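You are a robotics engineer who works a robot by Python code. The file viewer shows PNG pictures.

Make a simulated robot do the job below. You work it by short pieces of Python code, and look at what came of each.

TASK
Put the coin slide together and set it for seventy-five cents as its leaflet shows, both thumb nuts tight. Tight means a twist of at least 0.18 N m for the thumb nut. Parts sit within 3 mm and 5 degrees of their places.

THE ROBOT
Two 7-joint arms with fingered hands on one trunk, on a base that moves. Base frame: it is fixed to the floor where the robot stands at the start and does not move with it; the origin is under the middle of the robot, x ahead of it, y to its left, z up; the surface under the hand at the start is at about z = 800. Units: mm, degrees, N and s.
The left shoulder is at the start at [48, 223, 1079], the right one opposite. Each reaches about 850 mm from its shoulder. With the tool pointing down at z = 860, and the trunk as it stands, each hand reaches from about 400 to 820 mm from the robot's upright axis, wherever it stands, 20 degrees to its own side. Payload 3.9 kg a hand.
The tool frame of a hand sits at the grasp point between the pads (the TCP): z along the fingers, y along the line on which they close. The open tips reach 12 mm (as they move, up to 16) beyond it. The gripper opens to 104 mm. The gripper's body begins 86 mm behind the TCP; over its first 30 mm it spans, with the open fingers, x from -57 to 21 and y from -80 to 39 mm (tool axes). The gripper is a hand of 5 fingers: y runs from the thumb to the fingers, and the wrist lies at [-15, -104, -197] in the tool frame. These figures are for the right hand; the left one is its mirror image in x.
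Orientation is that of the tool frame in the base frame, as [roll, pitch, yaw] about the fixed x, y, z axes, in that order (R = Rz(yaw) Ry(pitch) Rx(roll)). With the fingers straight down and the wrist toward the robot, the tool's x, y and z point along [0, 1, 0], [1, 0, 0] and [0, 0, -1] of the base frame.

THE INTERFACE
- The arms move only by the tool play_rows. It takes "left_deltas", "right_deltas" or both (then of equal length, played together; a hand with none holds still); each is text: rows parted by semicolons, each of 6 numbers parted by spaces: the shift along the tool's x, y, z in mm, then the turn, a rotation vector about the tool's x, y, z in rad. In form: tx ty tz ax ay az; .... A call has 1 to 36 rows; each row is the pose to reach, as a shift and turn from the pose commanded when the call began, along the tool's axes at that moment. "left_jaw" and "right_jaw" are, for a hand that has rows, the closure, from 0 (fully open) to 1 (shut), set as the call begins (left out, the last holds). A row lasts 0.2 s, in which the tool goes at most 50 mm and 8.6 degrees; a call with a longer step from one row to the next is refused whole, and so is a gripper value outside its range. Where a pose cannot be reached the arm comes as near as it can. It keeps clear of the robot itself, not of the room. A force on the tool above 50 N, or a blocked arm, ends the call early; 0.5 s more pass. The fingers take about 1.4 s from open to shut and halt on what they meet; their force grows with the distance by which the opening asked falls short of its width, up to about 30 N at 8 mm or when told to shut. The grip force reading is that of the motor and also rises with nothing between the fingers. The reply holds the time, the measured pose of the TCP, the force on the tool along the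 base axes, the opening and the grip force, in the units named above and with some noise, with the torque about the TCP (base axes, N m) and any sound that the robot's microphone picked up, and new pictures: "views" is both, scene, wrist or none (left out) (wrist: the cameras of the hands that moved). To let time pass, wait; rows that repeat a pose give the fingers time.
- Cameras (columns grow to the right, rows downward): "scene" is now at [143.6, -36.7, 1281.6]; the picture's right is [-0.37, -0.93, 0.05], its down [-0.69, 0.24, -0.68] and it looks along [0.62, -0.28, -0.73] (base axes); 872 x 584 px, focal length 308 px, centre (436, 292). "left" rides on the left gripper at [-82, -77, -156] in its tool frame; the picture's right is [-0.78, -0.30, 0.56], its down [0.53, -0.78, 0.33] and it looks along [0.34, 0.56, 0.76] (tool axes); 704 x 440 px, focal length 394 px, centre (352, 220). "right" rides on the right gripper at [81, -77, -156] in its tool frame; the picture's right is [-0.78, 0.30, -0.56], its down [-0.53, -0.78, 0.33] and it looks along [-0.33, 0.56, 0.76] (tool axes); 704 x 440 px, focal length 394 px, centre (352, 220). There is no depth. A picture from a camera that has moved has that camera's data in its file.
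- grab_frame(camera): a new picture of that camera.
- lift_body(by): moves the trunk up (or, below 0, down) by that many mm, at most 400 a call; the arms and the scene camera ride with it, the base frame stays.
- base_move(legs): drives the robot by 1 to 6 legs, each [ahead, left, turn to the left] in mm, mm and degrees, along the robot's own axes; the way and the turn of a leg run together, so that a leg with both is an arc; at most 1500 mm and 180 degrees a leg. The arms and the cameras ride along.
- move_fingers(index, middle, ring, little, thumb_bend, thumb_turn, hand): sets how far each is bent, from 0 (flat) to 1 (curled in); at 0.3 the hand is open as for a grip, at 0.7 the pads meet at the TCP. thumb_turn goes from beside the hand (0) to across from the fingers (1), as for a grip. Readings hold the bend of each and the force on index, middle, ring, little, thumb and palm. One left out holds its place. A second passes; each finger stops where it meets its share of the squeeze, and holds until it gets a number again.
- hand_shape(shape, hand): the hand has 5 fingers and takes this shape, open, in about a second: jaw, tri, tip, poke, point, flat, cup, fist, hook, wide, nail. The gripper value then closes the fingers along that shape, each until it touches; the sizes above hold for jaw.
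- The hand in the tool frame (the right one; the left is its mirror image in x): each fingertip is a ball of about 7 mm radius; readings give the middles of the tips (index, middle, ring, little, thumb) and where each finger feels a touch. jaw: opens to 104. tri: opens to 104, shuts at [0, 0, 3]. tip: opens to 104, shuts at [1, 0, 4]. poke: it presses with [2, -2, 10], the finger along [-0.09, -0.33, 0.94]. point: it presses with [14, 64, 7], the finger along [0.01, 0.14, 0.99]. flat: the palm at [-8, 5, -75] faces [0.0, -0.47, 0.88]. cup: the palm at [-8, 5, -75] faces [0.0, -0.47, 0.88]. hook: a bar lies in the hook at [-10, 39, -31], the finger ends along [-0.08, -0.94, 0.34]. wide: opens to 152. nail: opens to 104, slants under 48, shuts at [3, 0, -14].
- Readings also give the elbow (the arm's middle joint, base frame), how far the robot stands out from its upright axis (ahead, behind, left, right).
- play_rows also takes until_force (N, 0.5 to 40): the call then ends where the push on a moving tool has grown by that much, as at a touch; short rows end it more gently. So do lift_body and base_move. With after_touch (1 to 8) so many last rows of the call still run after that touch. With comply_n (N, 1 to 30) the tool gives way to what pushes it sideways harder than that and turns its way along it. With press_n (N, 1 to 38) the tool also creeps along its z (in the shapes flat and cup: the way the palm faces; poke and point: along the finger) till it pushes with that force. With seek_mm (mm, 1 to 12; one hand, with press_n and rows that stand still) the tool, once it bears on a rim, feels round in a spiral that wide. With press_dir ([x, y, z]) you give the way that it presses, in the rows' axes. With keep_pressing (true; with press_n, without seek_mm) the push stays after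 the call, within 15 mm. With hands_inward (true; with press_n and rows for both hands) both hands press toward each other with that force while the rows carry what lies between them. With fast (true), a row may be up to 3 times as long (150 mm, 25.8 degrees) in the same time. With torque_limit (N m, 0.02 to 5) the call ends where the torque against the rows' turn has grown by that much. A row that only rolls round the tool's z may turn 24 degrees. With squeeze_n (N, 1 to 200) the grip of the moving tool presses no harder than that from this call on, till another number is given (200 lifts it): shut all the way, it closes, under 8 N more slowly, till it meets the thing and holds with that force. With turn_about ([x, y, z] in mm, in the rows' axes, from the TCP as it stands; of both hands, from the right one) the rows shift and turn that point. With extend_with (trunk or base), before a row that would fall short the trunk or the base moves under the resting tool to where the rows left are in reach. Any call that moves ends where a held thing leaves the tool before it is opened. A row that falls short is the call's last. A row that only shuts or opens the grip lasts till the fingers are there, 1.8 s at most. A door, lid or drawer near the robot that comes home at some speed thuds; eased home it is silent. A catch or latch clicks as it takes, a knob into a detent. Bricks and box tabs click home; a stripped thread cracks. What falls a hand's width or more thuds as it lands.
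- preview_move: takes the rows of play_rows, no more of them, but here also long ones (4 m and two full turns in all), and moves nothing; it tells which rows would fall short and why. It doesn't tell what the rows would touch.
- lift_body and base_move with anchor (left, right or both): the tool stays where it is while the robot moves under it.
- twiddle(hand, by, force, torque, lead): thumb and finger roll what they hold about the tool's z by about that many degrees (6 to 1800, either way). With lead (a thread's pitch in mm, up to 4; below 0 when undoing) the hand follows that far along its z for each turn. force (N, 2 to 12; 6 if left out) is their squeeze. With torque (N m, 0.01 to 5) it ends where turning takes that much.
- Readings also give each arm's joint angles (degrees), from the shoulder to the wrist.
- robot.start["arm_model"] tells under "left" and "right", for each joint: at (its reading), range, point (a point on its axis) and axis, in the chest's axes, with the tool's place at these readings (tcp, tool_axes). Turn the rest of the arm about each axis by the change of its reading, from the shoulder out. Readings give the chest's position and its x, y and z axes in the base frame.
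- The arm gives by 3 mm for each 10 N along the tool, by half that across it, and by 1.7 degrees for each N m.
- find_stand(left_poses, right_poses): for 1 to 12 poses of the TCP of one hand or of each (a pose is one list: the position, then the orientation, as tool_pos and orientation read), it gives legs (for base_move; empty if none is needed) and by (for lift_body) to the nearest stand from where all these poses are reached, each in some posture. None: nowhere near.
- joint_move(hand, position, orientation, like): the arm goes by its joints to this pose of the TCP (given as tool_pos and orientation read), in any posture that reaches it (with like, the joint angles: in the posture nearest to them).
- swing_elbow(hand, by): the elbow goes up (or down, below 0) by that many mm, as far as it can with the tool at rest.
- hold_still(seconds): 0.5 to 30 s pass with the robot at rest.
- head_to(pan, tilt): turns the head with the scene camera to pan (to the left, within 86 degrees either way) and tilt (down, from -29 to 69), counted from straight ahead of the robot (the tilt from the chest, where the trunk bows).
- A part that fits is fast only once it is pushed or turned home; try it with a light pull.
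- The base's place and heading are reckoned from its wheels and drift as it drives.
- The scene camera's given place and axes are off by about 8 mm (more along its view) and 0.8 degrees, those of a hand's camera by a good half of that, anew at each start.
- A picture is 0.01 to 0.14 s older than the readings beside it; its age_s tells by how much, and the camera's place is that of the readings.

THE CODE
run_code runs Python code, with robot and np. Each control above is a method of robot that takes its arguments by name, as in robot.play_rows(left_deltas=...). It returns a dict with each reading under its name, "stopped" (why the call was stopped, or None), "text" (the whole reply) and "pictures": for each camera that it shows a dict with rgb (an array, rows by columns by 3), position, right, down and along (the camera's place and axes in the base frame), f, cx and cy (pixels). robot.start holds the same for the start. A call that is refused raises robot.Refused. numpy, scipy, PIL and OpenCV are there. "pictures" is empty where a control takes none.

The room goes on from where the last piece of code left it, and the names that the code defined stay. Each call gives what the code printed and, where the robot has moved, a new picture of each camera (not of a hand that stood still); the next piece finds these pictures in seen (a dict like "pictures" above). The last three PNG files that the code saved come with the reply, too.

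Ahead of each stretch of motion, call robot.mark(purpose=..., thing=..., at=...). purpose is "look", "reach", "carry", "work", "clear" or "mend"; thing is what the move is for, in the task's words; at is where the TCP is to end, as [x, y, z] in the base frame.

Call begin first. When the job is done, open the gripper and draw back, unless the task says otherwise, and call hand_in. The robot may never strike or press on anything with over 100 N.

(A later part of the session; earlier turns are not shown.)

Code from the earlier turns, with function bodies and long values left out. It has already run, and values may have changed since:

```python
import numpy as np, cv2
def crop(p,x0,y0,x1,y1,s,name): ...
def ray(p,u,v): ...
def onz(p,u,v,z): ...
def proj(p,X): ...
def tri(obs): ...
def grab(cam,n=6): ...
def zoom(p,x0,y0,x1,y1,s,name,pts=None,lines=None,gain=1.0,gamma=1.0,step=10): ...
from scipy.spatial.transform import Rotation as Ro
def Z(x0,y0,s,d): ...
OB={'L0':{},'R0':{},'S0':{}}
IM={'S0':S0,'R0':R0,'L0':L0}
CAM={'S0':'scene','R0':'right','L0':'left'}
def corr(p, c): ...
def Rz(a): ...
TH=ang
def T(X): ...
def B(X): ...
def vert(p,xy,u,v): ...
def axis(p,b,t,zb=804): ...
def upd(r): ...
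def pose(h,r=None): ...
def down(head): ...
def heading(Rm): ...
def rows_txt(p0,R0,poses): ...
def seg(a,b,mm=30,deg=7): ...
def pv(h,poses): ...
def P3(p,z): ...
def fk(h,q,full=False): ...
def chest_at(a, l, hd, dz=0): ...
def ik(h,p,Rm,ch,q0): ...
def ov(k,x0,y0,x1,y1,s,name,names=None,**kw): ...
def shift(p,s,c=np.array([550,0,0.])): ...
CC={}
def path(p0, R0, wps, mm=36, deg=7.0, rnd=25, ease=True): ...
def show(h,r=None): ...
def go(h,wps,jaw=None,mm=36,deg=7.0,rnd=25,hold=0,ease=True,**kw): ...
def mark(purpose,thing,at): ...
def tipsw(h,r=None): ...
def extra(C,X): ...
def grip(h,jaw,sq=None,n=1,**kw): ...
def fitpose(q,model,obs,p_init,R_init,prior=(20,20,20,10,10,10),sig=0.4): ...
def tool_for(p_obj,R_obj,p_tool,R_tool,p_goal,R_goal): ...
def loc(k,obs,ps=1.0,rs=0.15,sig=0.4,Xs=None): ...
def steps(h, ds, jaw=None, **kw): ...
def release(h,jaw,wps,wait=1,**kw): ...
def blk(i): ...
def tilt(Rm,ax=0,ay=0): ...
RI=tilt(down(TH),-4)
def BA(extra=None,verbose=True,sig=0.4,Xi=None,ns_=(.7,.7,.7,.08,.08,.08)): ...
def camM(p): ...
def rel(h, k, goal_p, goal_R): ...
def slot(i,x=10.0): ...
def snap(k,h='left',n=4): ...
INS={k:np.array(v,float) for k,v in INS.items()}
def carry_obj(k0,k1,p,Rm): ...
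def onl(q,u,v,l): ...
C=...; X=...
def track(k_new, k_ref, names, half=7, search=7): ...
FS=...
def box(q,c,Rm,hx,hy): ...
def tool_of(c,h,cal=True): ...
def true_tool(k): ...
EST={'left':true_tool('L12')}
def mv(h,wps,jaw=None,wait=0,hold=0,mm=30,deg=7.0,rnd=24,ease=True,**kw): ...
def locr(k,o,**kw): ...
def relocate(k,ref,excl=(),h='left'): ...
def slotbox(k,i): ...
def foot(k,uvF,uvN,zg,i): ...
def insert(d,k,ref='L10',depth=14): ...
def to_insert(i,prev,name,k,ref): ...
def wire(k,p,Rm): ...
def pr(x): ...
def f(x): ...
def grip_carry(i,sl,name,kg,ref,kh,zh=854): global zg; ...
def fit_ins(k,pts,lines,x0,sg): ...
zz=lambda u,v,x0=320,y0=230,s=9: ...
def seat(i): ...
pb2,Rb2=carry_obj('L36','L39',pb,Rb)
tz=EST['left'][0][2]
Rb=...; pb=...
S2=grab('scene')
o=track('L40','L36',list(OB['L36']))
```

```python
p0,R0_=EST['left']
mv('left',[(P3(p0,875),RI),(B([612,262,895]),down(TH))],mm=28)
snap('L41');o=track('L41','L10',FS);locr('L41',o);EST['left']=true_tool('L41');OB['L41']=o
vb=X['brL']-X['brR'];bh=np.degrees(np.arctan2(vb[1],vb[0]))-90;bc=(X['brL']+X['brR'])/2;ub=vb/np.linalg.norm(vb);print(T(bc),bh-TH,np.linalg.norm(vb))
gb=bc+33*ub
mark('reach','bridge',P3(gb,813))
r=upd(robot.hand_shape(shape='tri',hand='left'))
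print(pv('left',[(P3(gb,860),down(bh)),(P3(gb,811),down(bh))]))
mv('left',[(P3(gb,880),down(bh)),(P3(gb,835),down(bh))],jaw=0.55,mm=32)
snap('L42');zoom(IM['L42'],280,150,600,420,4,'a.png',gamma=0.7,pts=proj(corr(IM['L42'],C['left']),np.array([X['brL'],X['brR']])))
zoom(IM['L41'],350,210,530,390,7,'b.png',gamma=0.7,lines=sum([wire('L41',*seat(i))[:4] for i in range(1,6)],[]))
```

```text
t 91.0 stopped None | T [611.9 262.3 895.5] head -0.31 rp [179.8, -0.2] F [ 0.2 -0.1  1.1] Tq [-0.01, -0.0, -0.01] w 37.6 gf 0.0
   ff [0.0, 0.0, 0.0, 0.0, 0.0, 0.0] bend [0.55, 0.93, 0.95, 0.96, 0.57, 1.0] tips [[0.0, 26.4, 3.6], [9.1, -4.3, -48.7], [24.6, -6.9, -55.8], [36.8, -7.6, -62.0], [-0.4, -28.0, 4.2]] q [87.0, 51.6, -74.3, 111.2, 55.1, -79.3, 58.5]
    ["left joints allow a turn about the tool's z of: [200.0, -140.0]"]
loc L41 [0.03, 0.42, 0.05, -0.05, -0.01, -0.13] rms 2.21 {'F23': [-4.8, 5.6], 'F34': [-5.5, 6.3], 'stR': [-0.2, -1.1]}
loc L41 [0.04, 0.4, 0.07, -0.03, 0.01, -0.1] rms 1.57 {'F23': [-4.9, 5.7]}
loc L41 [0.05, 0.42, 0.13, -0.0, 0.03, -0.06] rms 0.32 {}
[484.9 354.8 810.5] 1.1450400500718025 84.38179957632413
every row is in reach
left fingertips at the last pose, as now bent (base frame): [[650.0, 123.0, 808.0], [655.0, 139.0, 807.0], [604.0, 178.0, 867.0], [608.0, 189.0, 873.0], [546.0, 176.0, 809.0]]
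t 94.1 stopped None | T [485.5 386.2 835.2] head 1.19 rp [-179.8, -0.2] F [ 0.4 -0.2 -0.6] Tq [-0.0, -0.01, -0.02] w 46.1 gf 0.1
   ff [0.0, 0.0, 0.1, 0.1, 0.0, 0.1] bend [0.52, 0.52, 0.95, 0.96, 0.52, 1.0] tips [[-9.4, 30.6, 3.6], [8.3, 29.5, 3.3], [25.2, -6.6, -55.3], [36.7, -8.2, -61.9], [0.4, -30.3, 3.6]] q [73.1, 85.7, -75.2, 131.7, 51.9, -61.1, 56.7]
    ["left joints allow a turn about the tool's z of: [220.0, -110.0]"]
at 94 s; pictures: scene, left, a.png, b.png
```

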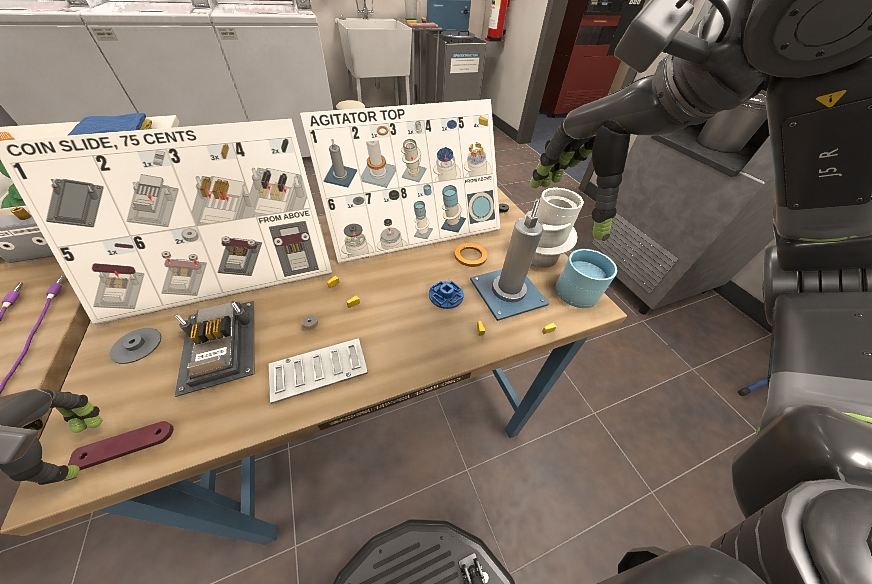

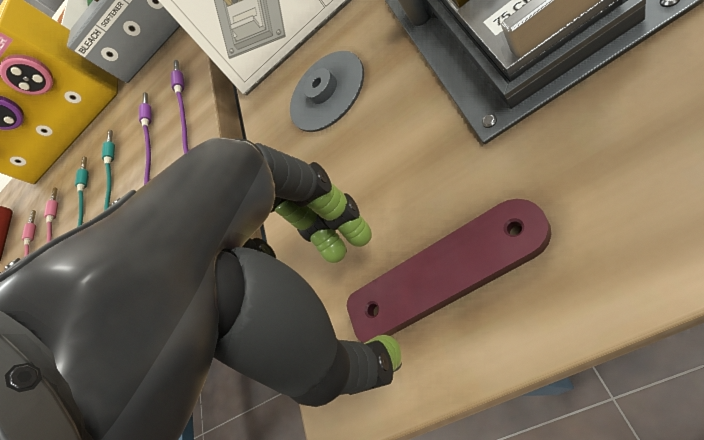

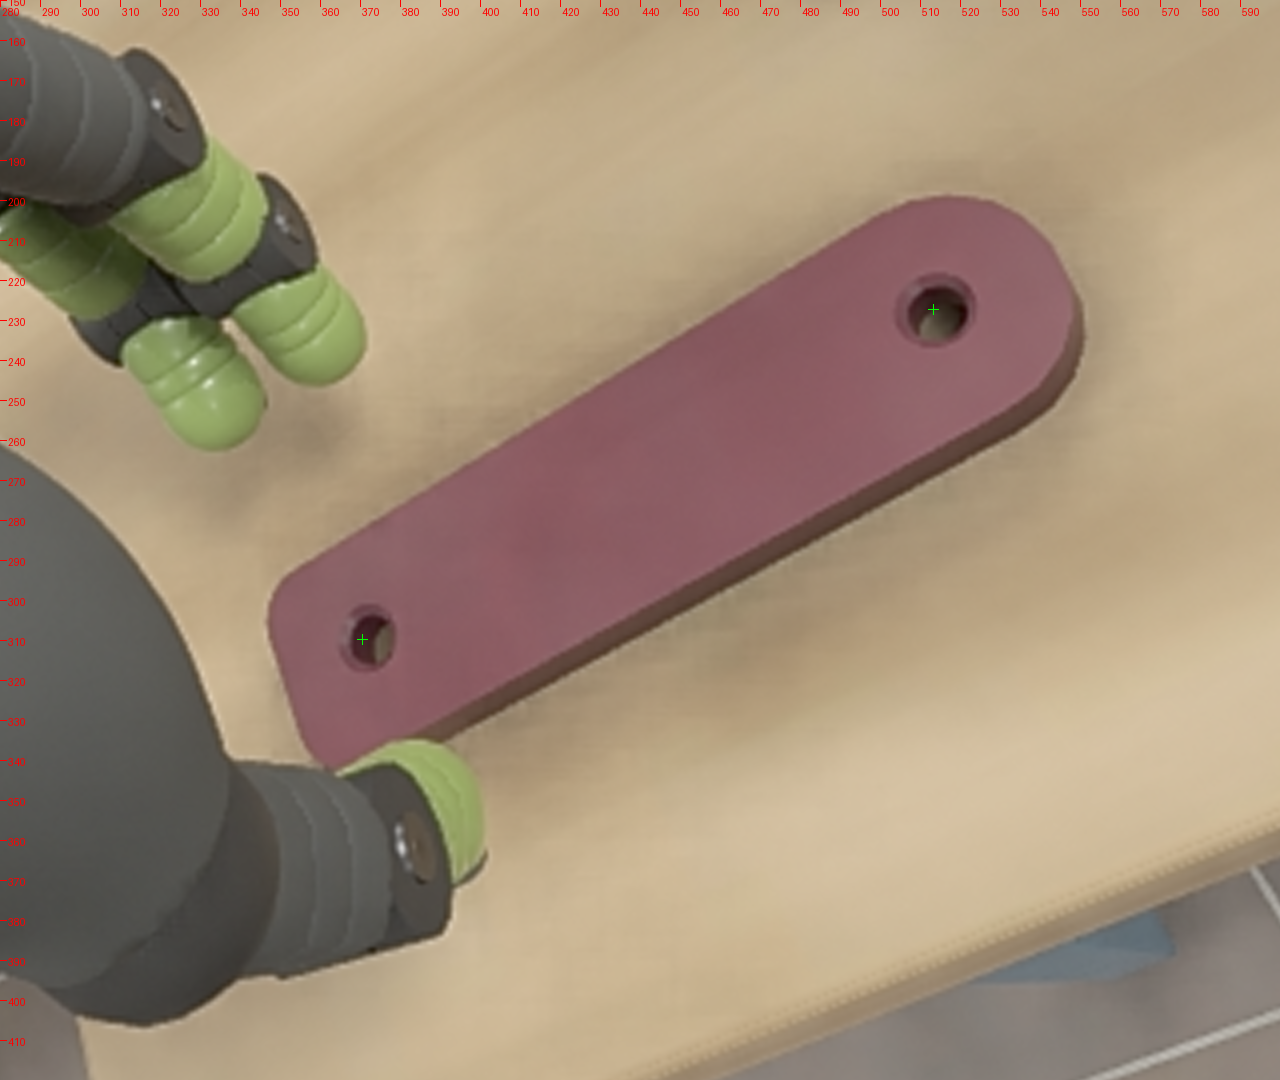

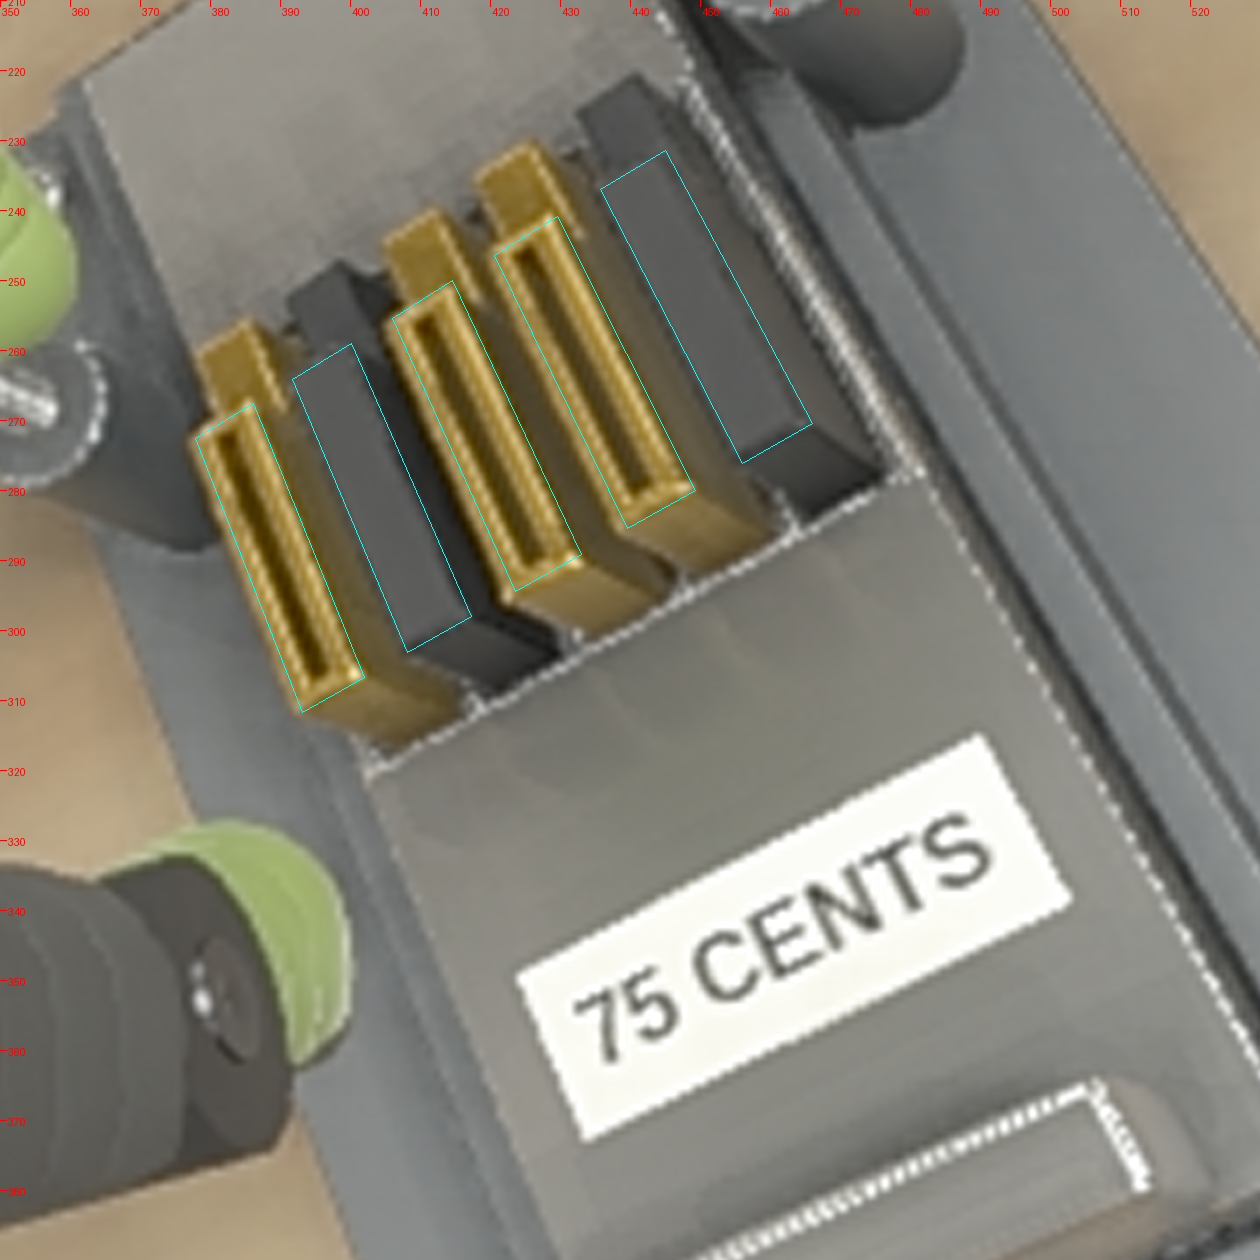

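```python
zoom(IM['L42'],440,0,704,160,5,'a.png',gamma=0.7)
zoom(IM['L42'],335,275,425,355,12,'b.png',gamma=0.7)
zoom(IM['L42'],470,190,560,280,12,'c.png',gamma=0.7)
```

```text
at 94 s; pictures: a.png, b.png, c.png
```

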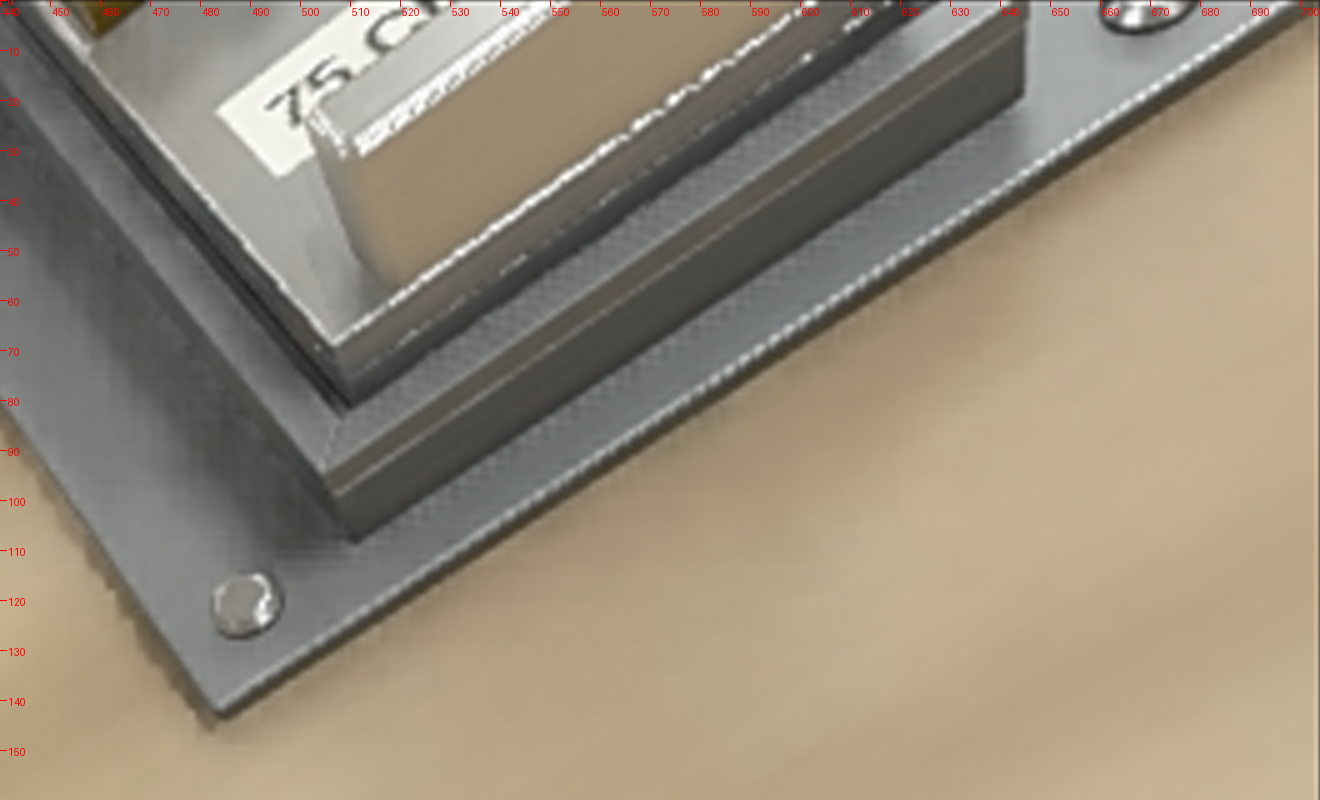

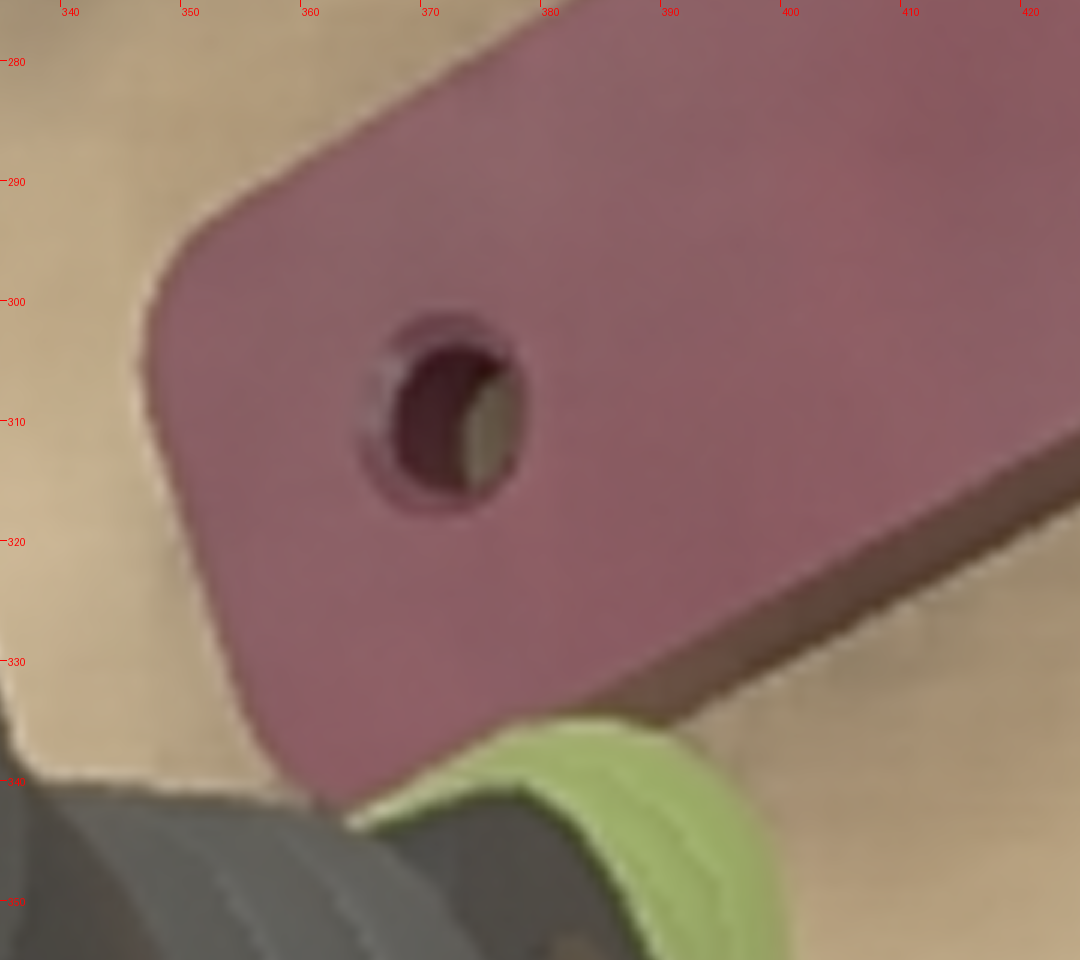

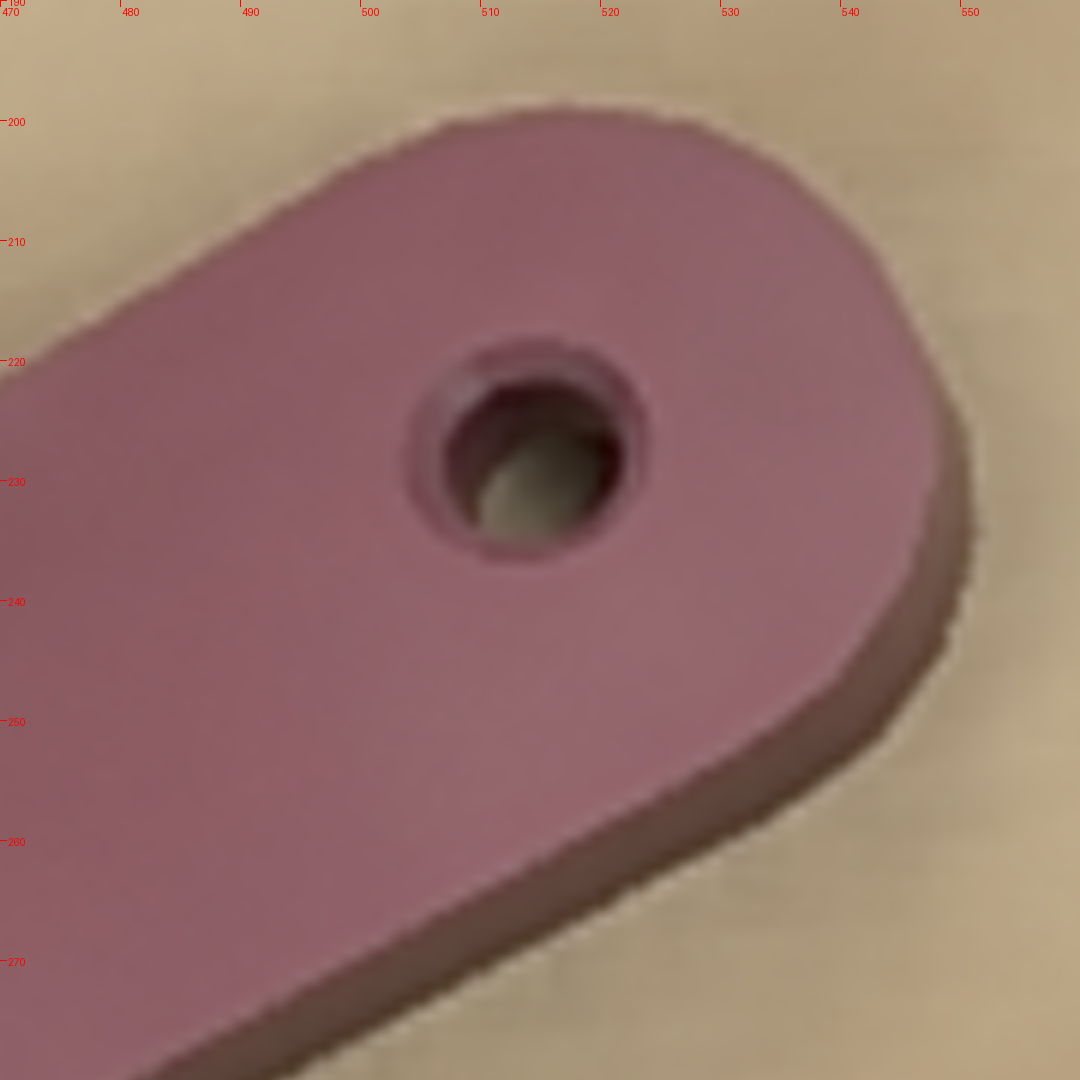

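```python
o=Z(440,0,5,dict(sNL=(244,603),pNL=(217,712),rNL=(323,475),SdNL=(332,348),Slb1=(216,112),Slb4=(276,178)))
o.update(Z(335,275,12,dict(brL=(442,415))));o.update(Z(470,190,12,dict(brR=(526,451))))
OB['L42']=o
for k in ('L33','L36','L25','L13','L19','L41'):
    if k in OB and k not in ('L36',): OB_k=OB.pop(k);globals().setdefault('OBX',{})[k]=OB_k
for it in range(2): C,X=BA(extra,Xi=X,verbose=(it==1))
OB.update({})
q=CC['L42'];EST['left']=true_tool('L42');print('tool',T(EST['left'][0]))
for n in ('brL','brR','stL','stR','poL','poR','nut1','N23','F23'): print(n,T(X[n]))
zt=X['brL'][2]
for nm,(x0,y0),pts in [('far',(335,275),[(250,197),(560,10)]),('near',(335,275),[(580,705),(1070,432)]),('lend',(335,275),[(146,400),(245,715)]),('holeL',(335,275),[(358,440),(526,390),(455,313),(432,518)]),('far',(470,190),[(10,372),(360,166)]),('near',(470,190),[(150,1070),(740,750)]),('rend',(470,190),[(900,310)]),('holeR',(470,190),[(403,465),(650,440),(535,337),(520,565)]),('holeRi',(470,190),[(446,468),(623,452)])]:
    print(nm,[T(onz(q,x0+u/12,y0+v/12,zt))[:2] for u,v in pts])
e=onz(q,470+740/12,190+750/12,zt);print('thick',[T(onz(q,470+765/12,190+820/12,z))[:2] for z in (800,802,804)])
```

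```text
scene [-2.76, 1.86, 1.32, -0.15, -0.36, -0.3]
right [1.12, -1.38, 3.91, 0.21, -0.11, 0.18]
left [-3.9, 1.34, -2.54, 0.18, -0.01, -0.32]
{0: [-2.86, 0.33, 0.0]}
L0 rms 0.27 [0.19, 0.38, -0.78, -0.03, 0.03, -0.02] [-3.4 -1.4  0.4] {'b1NL': [1.3, 0.2]}
R0 rms 0.26 [-0.3, -0.13, 0.48, -0.01, 0.01, 0.05] [-2.5 -0.6 -0.5] {}
S0 rms 0.28 [-0.23, -0.25, 0.42, 0.02, -0.01, -0.02] [-2.3 -0.6 -0.1] {}
S1 rms 0.28 [0.18, 0.29, -0.4, -0.02, 0.01, 0.02] [-0.5  0.   0.1] {}
R1 rms 0.33 [0.36, 0.05, -0.4, 0.02, -0.02, -0.04] [-0.2 -0.2  0.5] {}
L1 rms 0.45 [-0.3, 0.19, -0.72, -0.07, -0.04, -0.05] [-0.5  0.1  0.7] {}
L2 rms 0.16 [-0.64, -0.17, 0.97, 0.04, -0.01, 0.01] [ 0.9  0.6 -0.3] {}
L4 rms 0.33 [0.91, 0.0, 0.4, 0.0, -0.02, -0.09] [-0.6  0.1 -0.8] {}
L5 rms 0.13 [1.2, 0.09, 1.84, 0.01, 0.04, 0.06] [-0.3 -0.6 -2.1] {}
L6 rms 0.22 [0.09, -0.1, -0.2, -0.0, 0.01, 0.03] [-0.2  0.1  0.1] {}
L7 rms 0.43 [-0.33, 1.04, 0.21, -0.01, -0.01, 0.02] [ 0.7  0.8 -0.3] {'stL': [-0.0, 1.9], 'poL': [-0.3, -1.5]}
L8 rms 0.3 [-0.27, -0.53, 0.09, 0.11, 0.03, 0.03] [ 0.5 -0.   0.3] {}
L10 rms 0.27 [-0.38, -0.82, -0.74, 0.01, 0.03, 0.02] [ 0.3 -0.4  1.1] {}
L9 rms 0.27 [0.24, 0.19, -0.74, -0.02, 0.01, 0.02] [-0.7 -0.3  0.3] {}
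L36 rms 0.15 [0.24, -0.69, -0.08, 0.03, -0.02, -0.03] [ 0.4 -0.6  0.2] {}
L42 rms 0.31 [-0.23, 0.04, 0.2, -0.04, -0.02, -0.02] [ 0.1  0.3 -0. ] {}
tool [484.7 387.4 834.6]
brL [483.9 396.8 810.1]
brR [485.8 312.8 810.1]
stL [658.1 289.9 860.2]
stR [658.4 205.8 860.2]
poL [658.1 290.6 835. ]
poR [658.8 205.8 835. ]
nut1 [613.6  93.7 814.9]
N23 [612.7 252.3 826.9]
F23 [655.5 252.8 826.9]
far [array([498.1, 402.7]), array([498.4, 384.5])]
near [array([469.4, 394.9]), array([470.2, 369.5])]
lend [array([491.7, 411.2]), array([476. , 410.9])]
holeL [array([484.9, 401.2]), array([483.1, 392.4]), array([488. , 394.5]), array([480. , 398.8])]
far [array([500. , 328.5]), array([500.1, 312.4])]
near [array([470.9, 336.9]), array([471.4, 312.1])]
rend [array([483.6, 298.9])]
holeR [array([487.8, 317.1]), array([483.8, 308.8]), array([489.9, 310.3]), array([481.9, 315.3])]
holeRi [array([486.9, 315.7]), array([483.9, 309.9])]
thick [array([471.9, 313. ]), array([471.3, 313. ]), array([470.6, 312.9])]
at 94 s; pictures: none, as the robot has not moved
```

```python
vb=X['brL']-X['brR'];bh=np.degrees(np.arctan2(vb[1],vb[0]))-90;bc=(X['brL']+X['brR'])/2;ub=vb/np.linalg.norm(vb)
gb=bc+35.5*ub;print(T(gb),bh-TH)
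mark('reach','bridge',P3(gb,812.5))
p0,R0_=EST['left'];Rg=down(bh)
ps=[(P3(gb,z),Rg) for z in (829,824,820,817.5,816,814.5,813,811.5,810,808.5)]
r=upd(robot.play_rows(left_deltas=rows_txt(p0,R0_,ps),until_force=2.5));show('left')
snap('L43');o=track('L43','L42',list(OB['L42']));locr('L43',o);EST['left']=true_tool('L43');print(list(o),T(EST['left'][0]))
zoom(IM['L43'],290,190,450,380,6,'a.png',gamma=0.7)
```

```text
[484.1 390.3 810.1] 1.27813270613861
t 96.9 stopped stopped in row 10 (left hand): the force on the tool changed by as much as was asked; the commanded pose now lies on the row's line, as far along as the tool got | T [484.6 390.5 812. ] head 1.19 rp [179.8, -0.2] F [0.2 0.4 0.3] Tq [0.0, 0.0, -0.01] w 46.1 gf 0.2
   ff [0.0, 0.0, 0.0, 0.0, 0.0, 0.0] bend [0.52, 0.52, 0.95, 0.96, 0.52, 1.0] tips [[-9.4, 30.6, 3.6], [8.3, 29.5, 3.3], [25.2, -6.6, -55.3], [36.7, -8.2, -61.9], [0.4, -30.3, 3.6]] q [69.9, 85.7, -77.1, 130.8, 47.1, -57.3, 58.9]
    ["left joints allow a turn about the tool's z of: [220.0, -110.0]", "stopped in row 10 (left hand): the force on the tool changed by as much as was asked; the commanded pose now lies on the row's line, as far along as the tool got"]
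loc L43 [-0.02, 0.49, -0.67, 0.01, 0.05, 0.03] rms 0.2 {}
['sNL', 'pNL', 'rNL', 'SdNL', 'brL', 'brR'] [484.1 390.3 811.6]
at 97 s; pictures: scene, left, a.png
```

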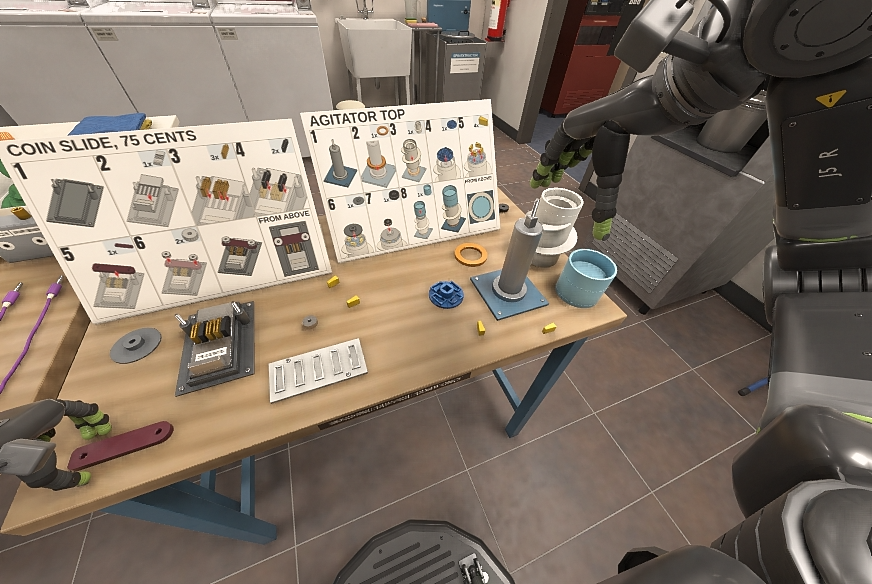

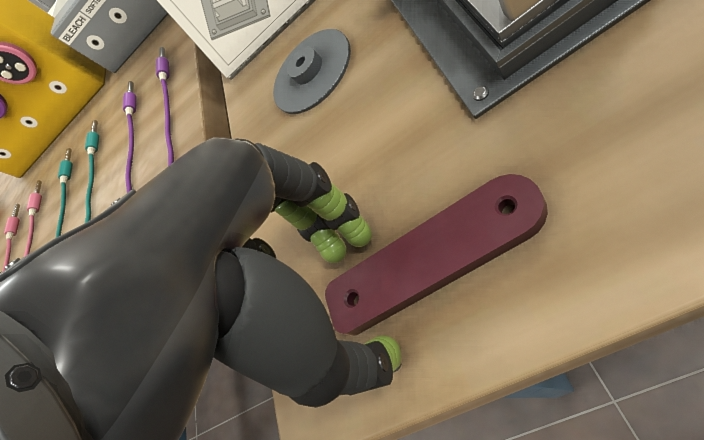

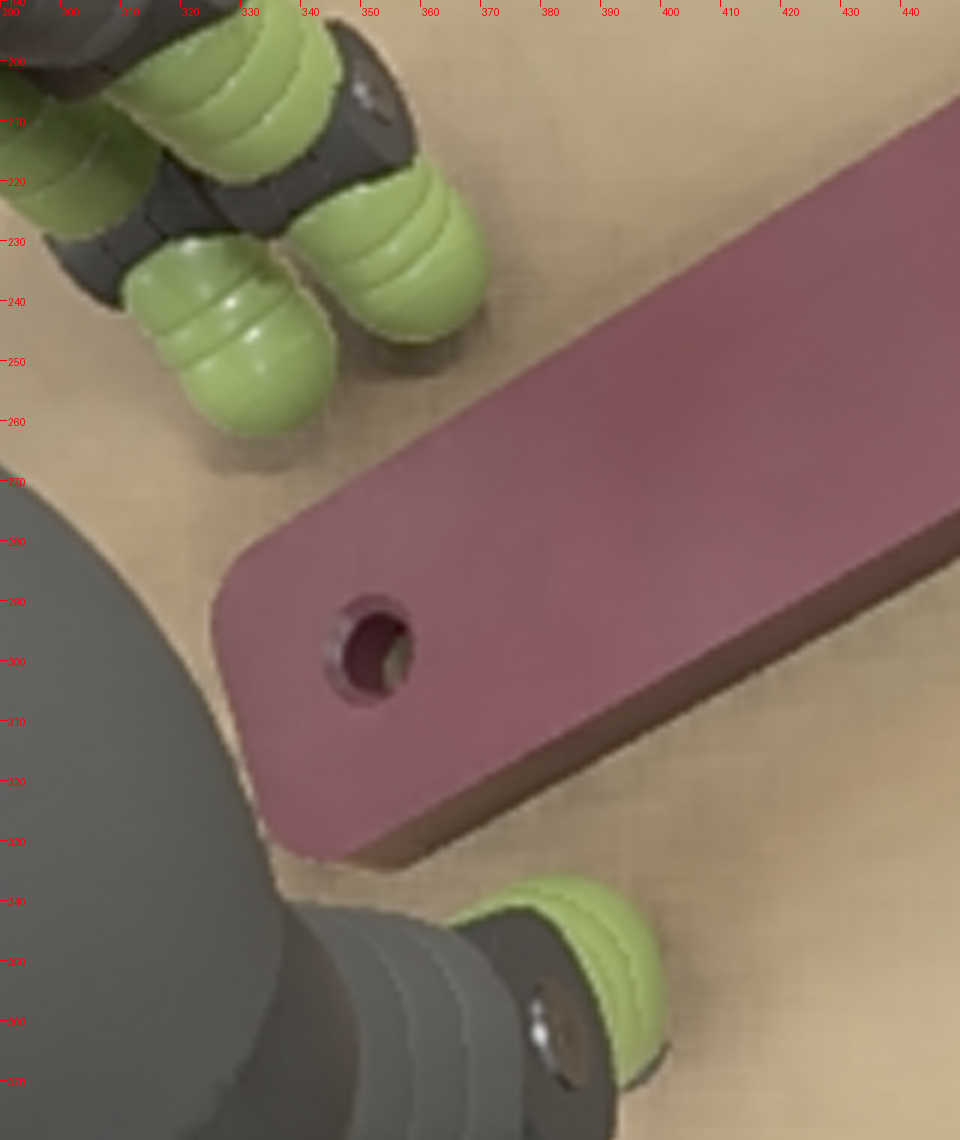

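```python
r=grip('left',1.0,11)
ff=r['left_finger forces']
if ff[0]>2 and ff[1]>2 and ff[4]>4:
    snap('L44');o=track('L44','L42',list(OB['L42']));locr('L44',o);EST['left']=true_tool('L44');print(list(o),T(EST['left'][0]))
    mark('carry','bridge',B([658.3,283.4,845.5]))
    p0,R0_=EST['left']
    mv('left',[(p0+[0,0,20],R0_)],mm=7)
snap('L45');zoom(IM['L45'],290,150,570,380,4.5,'a.png',gamma=0.7)
```

```text
t 99.4 stopped None | T [484.2 390.  812.2] head 1.19 rp [179.8, -0.2] F [-0.1  1.   2.6] Tq [-0.01, -0.02, 0.01] w 22.2 gf 10.5
   ff [5.5, 3.9, 0.0, 0.0, 10.9, 0.1] bend [0.61, 0.62, 1.0, 1.0, 0.6, 1.0] tips [[-8.5, 18.2, 4.3], [9.0, 17.7, 3.6], [24.9, -5.7, -65.4], [37.4, -6.5, -70.7], [0.1, -20.5, 3.5]] q [69.8, 85.8, -77.1, 130.8, 47.0, -57.2, 58.9]
    ['left_mean force: [0.04, 0.1, 0.29]', 'left_touch: [[-9.4, 13.2, 4.0], [8.0, 12.5, 4.3], -, -, [0.0, -17.2, 4.1]]', 'right_mean force: [-0.02, -0.01, -0.15]', "left joints allow a turn about the tool's z of: [220.0, -110.0]"]
loc L44 [0.53, -0.52, 0.74, -0.05, 0.15, 0.59] rms 0.68 {'brR': [-1.0, -1.5]}
loc L44 [0.66, -0.09, 0.42, 0.01, 0.11, 0.54] rms 0.43 {}
['sNL', 'pNL', 'rNL', 'SdNL', 'brL', 'brR'] [485.4 391.  811.2]
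t 100.8 stopped None | T [486.4 390.9 832. ] head 1.19 rp [179.8, -0.2] F [ 0.   0.4 -0.7] Tq [0.04, 0.01, 0.03] w 22.3 gf 11.2
   ff [5.6, 5.2, 0.1, 0.0, 10.8, 0.0] bend [0.61, 0.62, 1.0, 1.0, 0.6, 1.0] tips [[-9.1, 18.6, 4.8], [9.0, 17.7, 3.6], [25.3, -4.4, -65.9], [36.7, -5.3, -71.4], [0.1, -20.5, 3.5]] q [71.8, 86.2, -74.8, 131.4, 51.1, -59.6, 56.8]
    ['left_touch: [[-9.1, 12.3, 4.6], [8.1, 13.8, 4.2], -, -, [-0.4, -16.7, 2.6]]', "left joints allow a turn about the tool's z of: [220.0, -110.0]"]
at 101 s; pictures: scene, left, a.png
```

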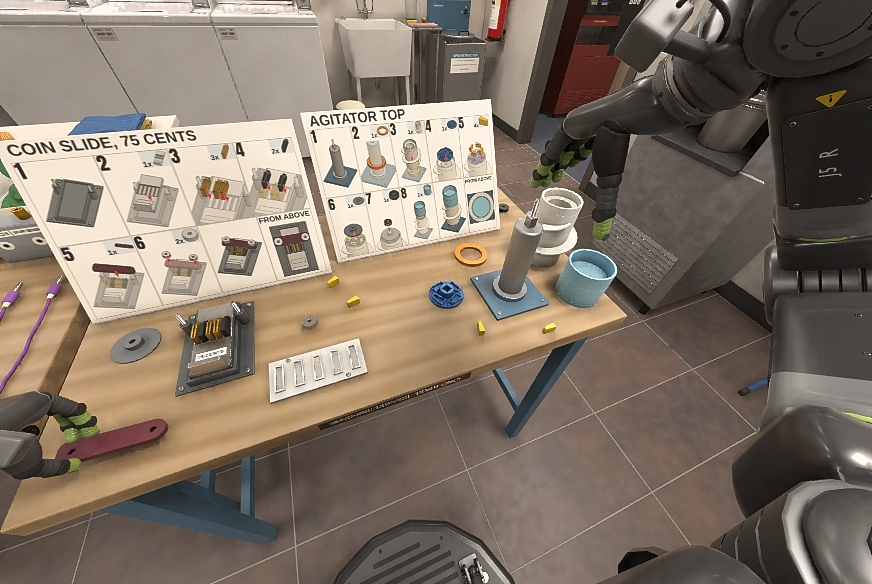

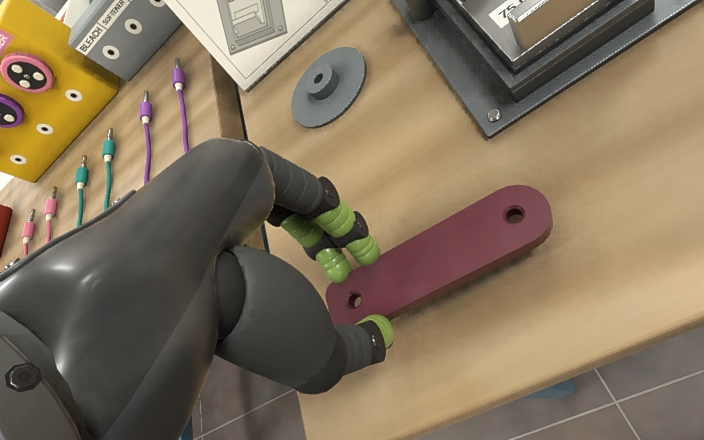

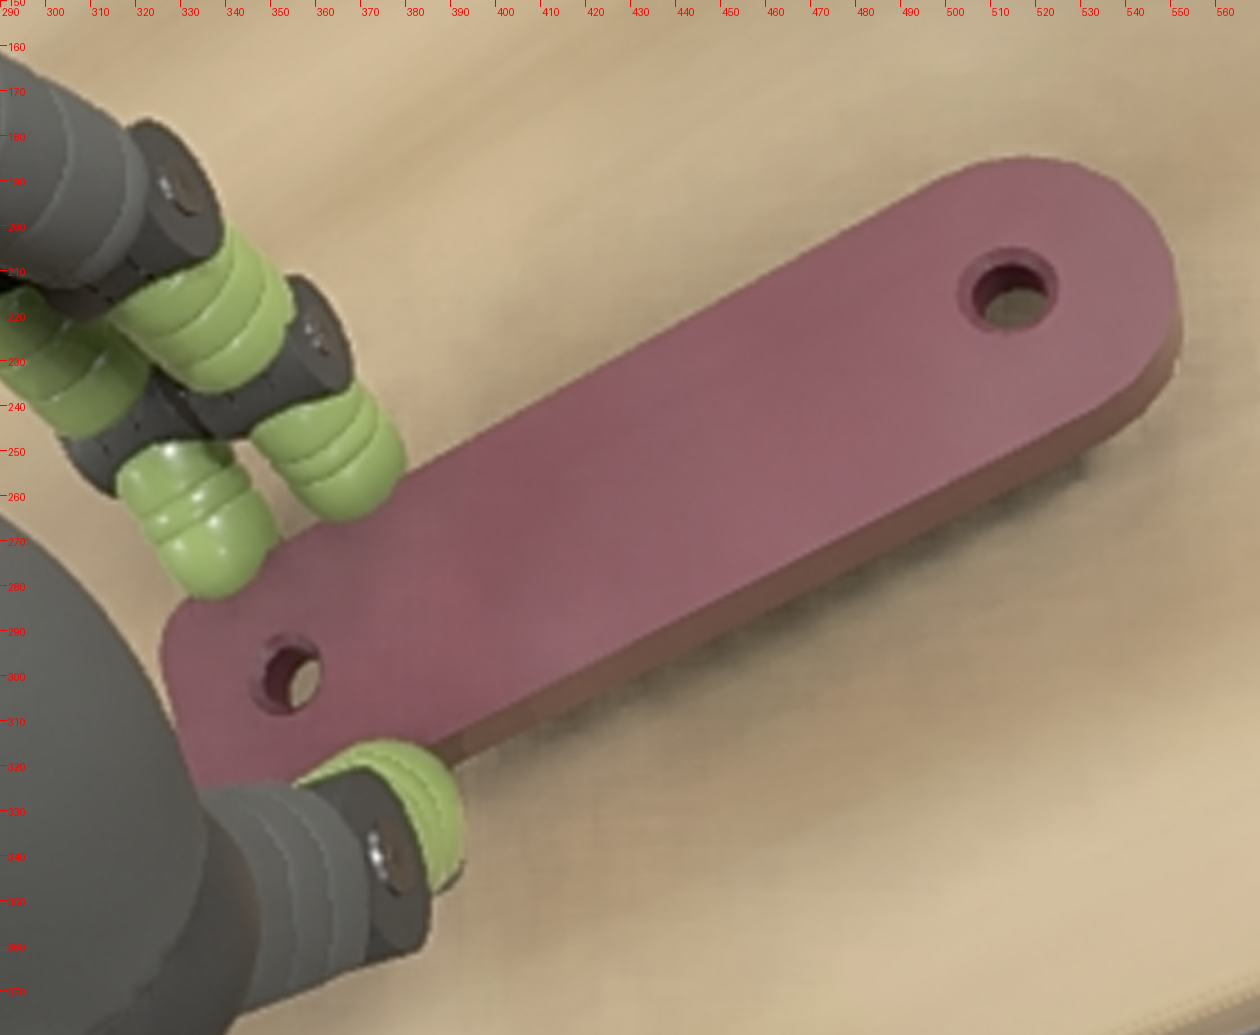

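```python
S3=grab('scene',8);IM['S3']=S3;CAM['S3']='scene'
zoom(IM['L44'],290,150,570,380,4.5,'a.png',gamma=0.7)
zoom(S3,40,390,190,480,8,'b.png',gamma=0.7)
zoom(S3,160,290,380,410,6,'c.png',gamma=0.8,pts=proj(corr(S3,C['scene']),np.array([X[n] for n in ('sNL','sNR','sFR','sFL','pNL','pNR','hFL','hFR','hNL','hNR','stL','stR')])))
```

```text
at 101 s; pictures: a.png, b.png, c.png
```

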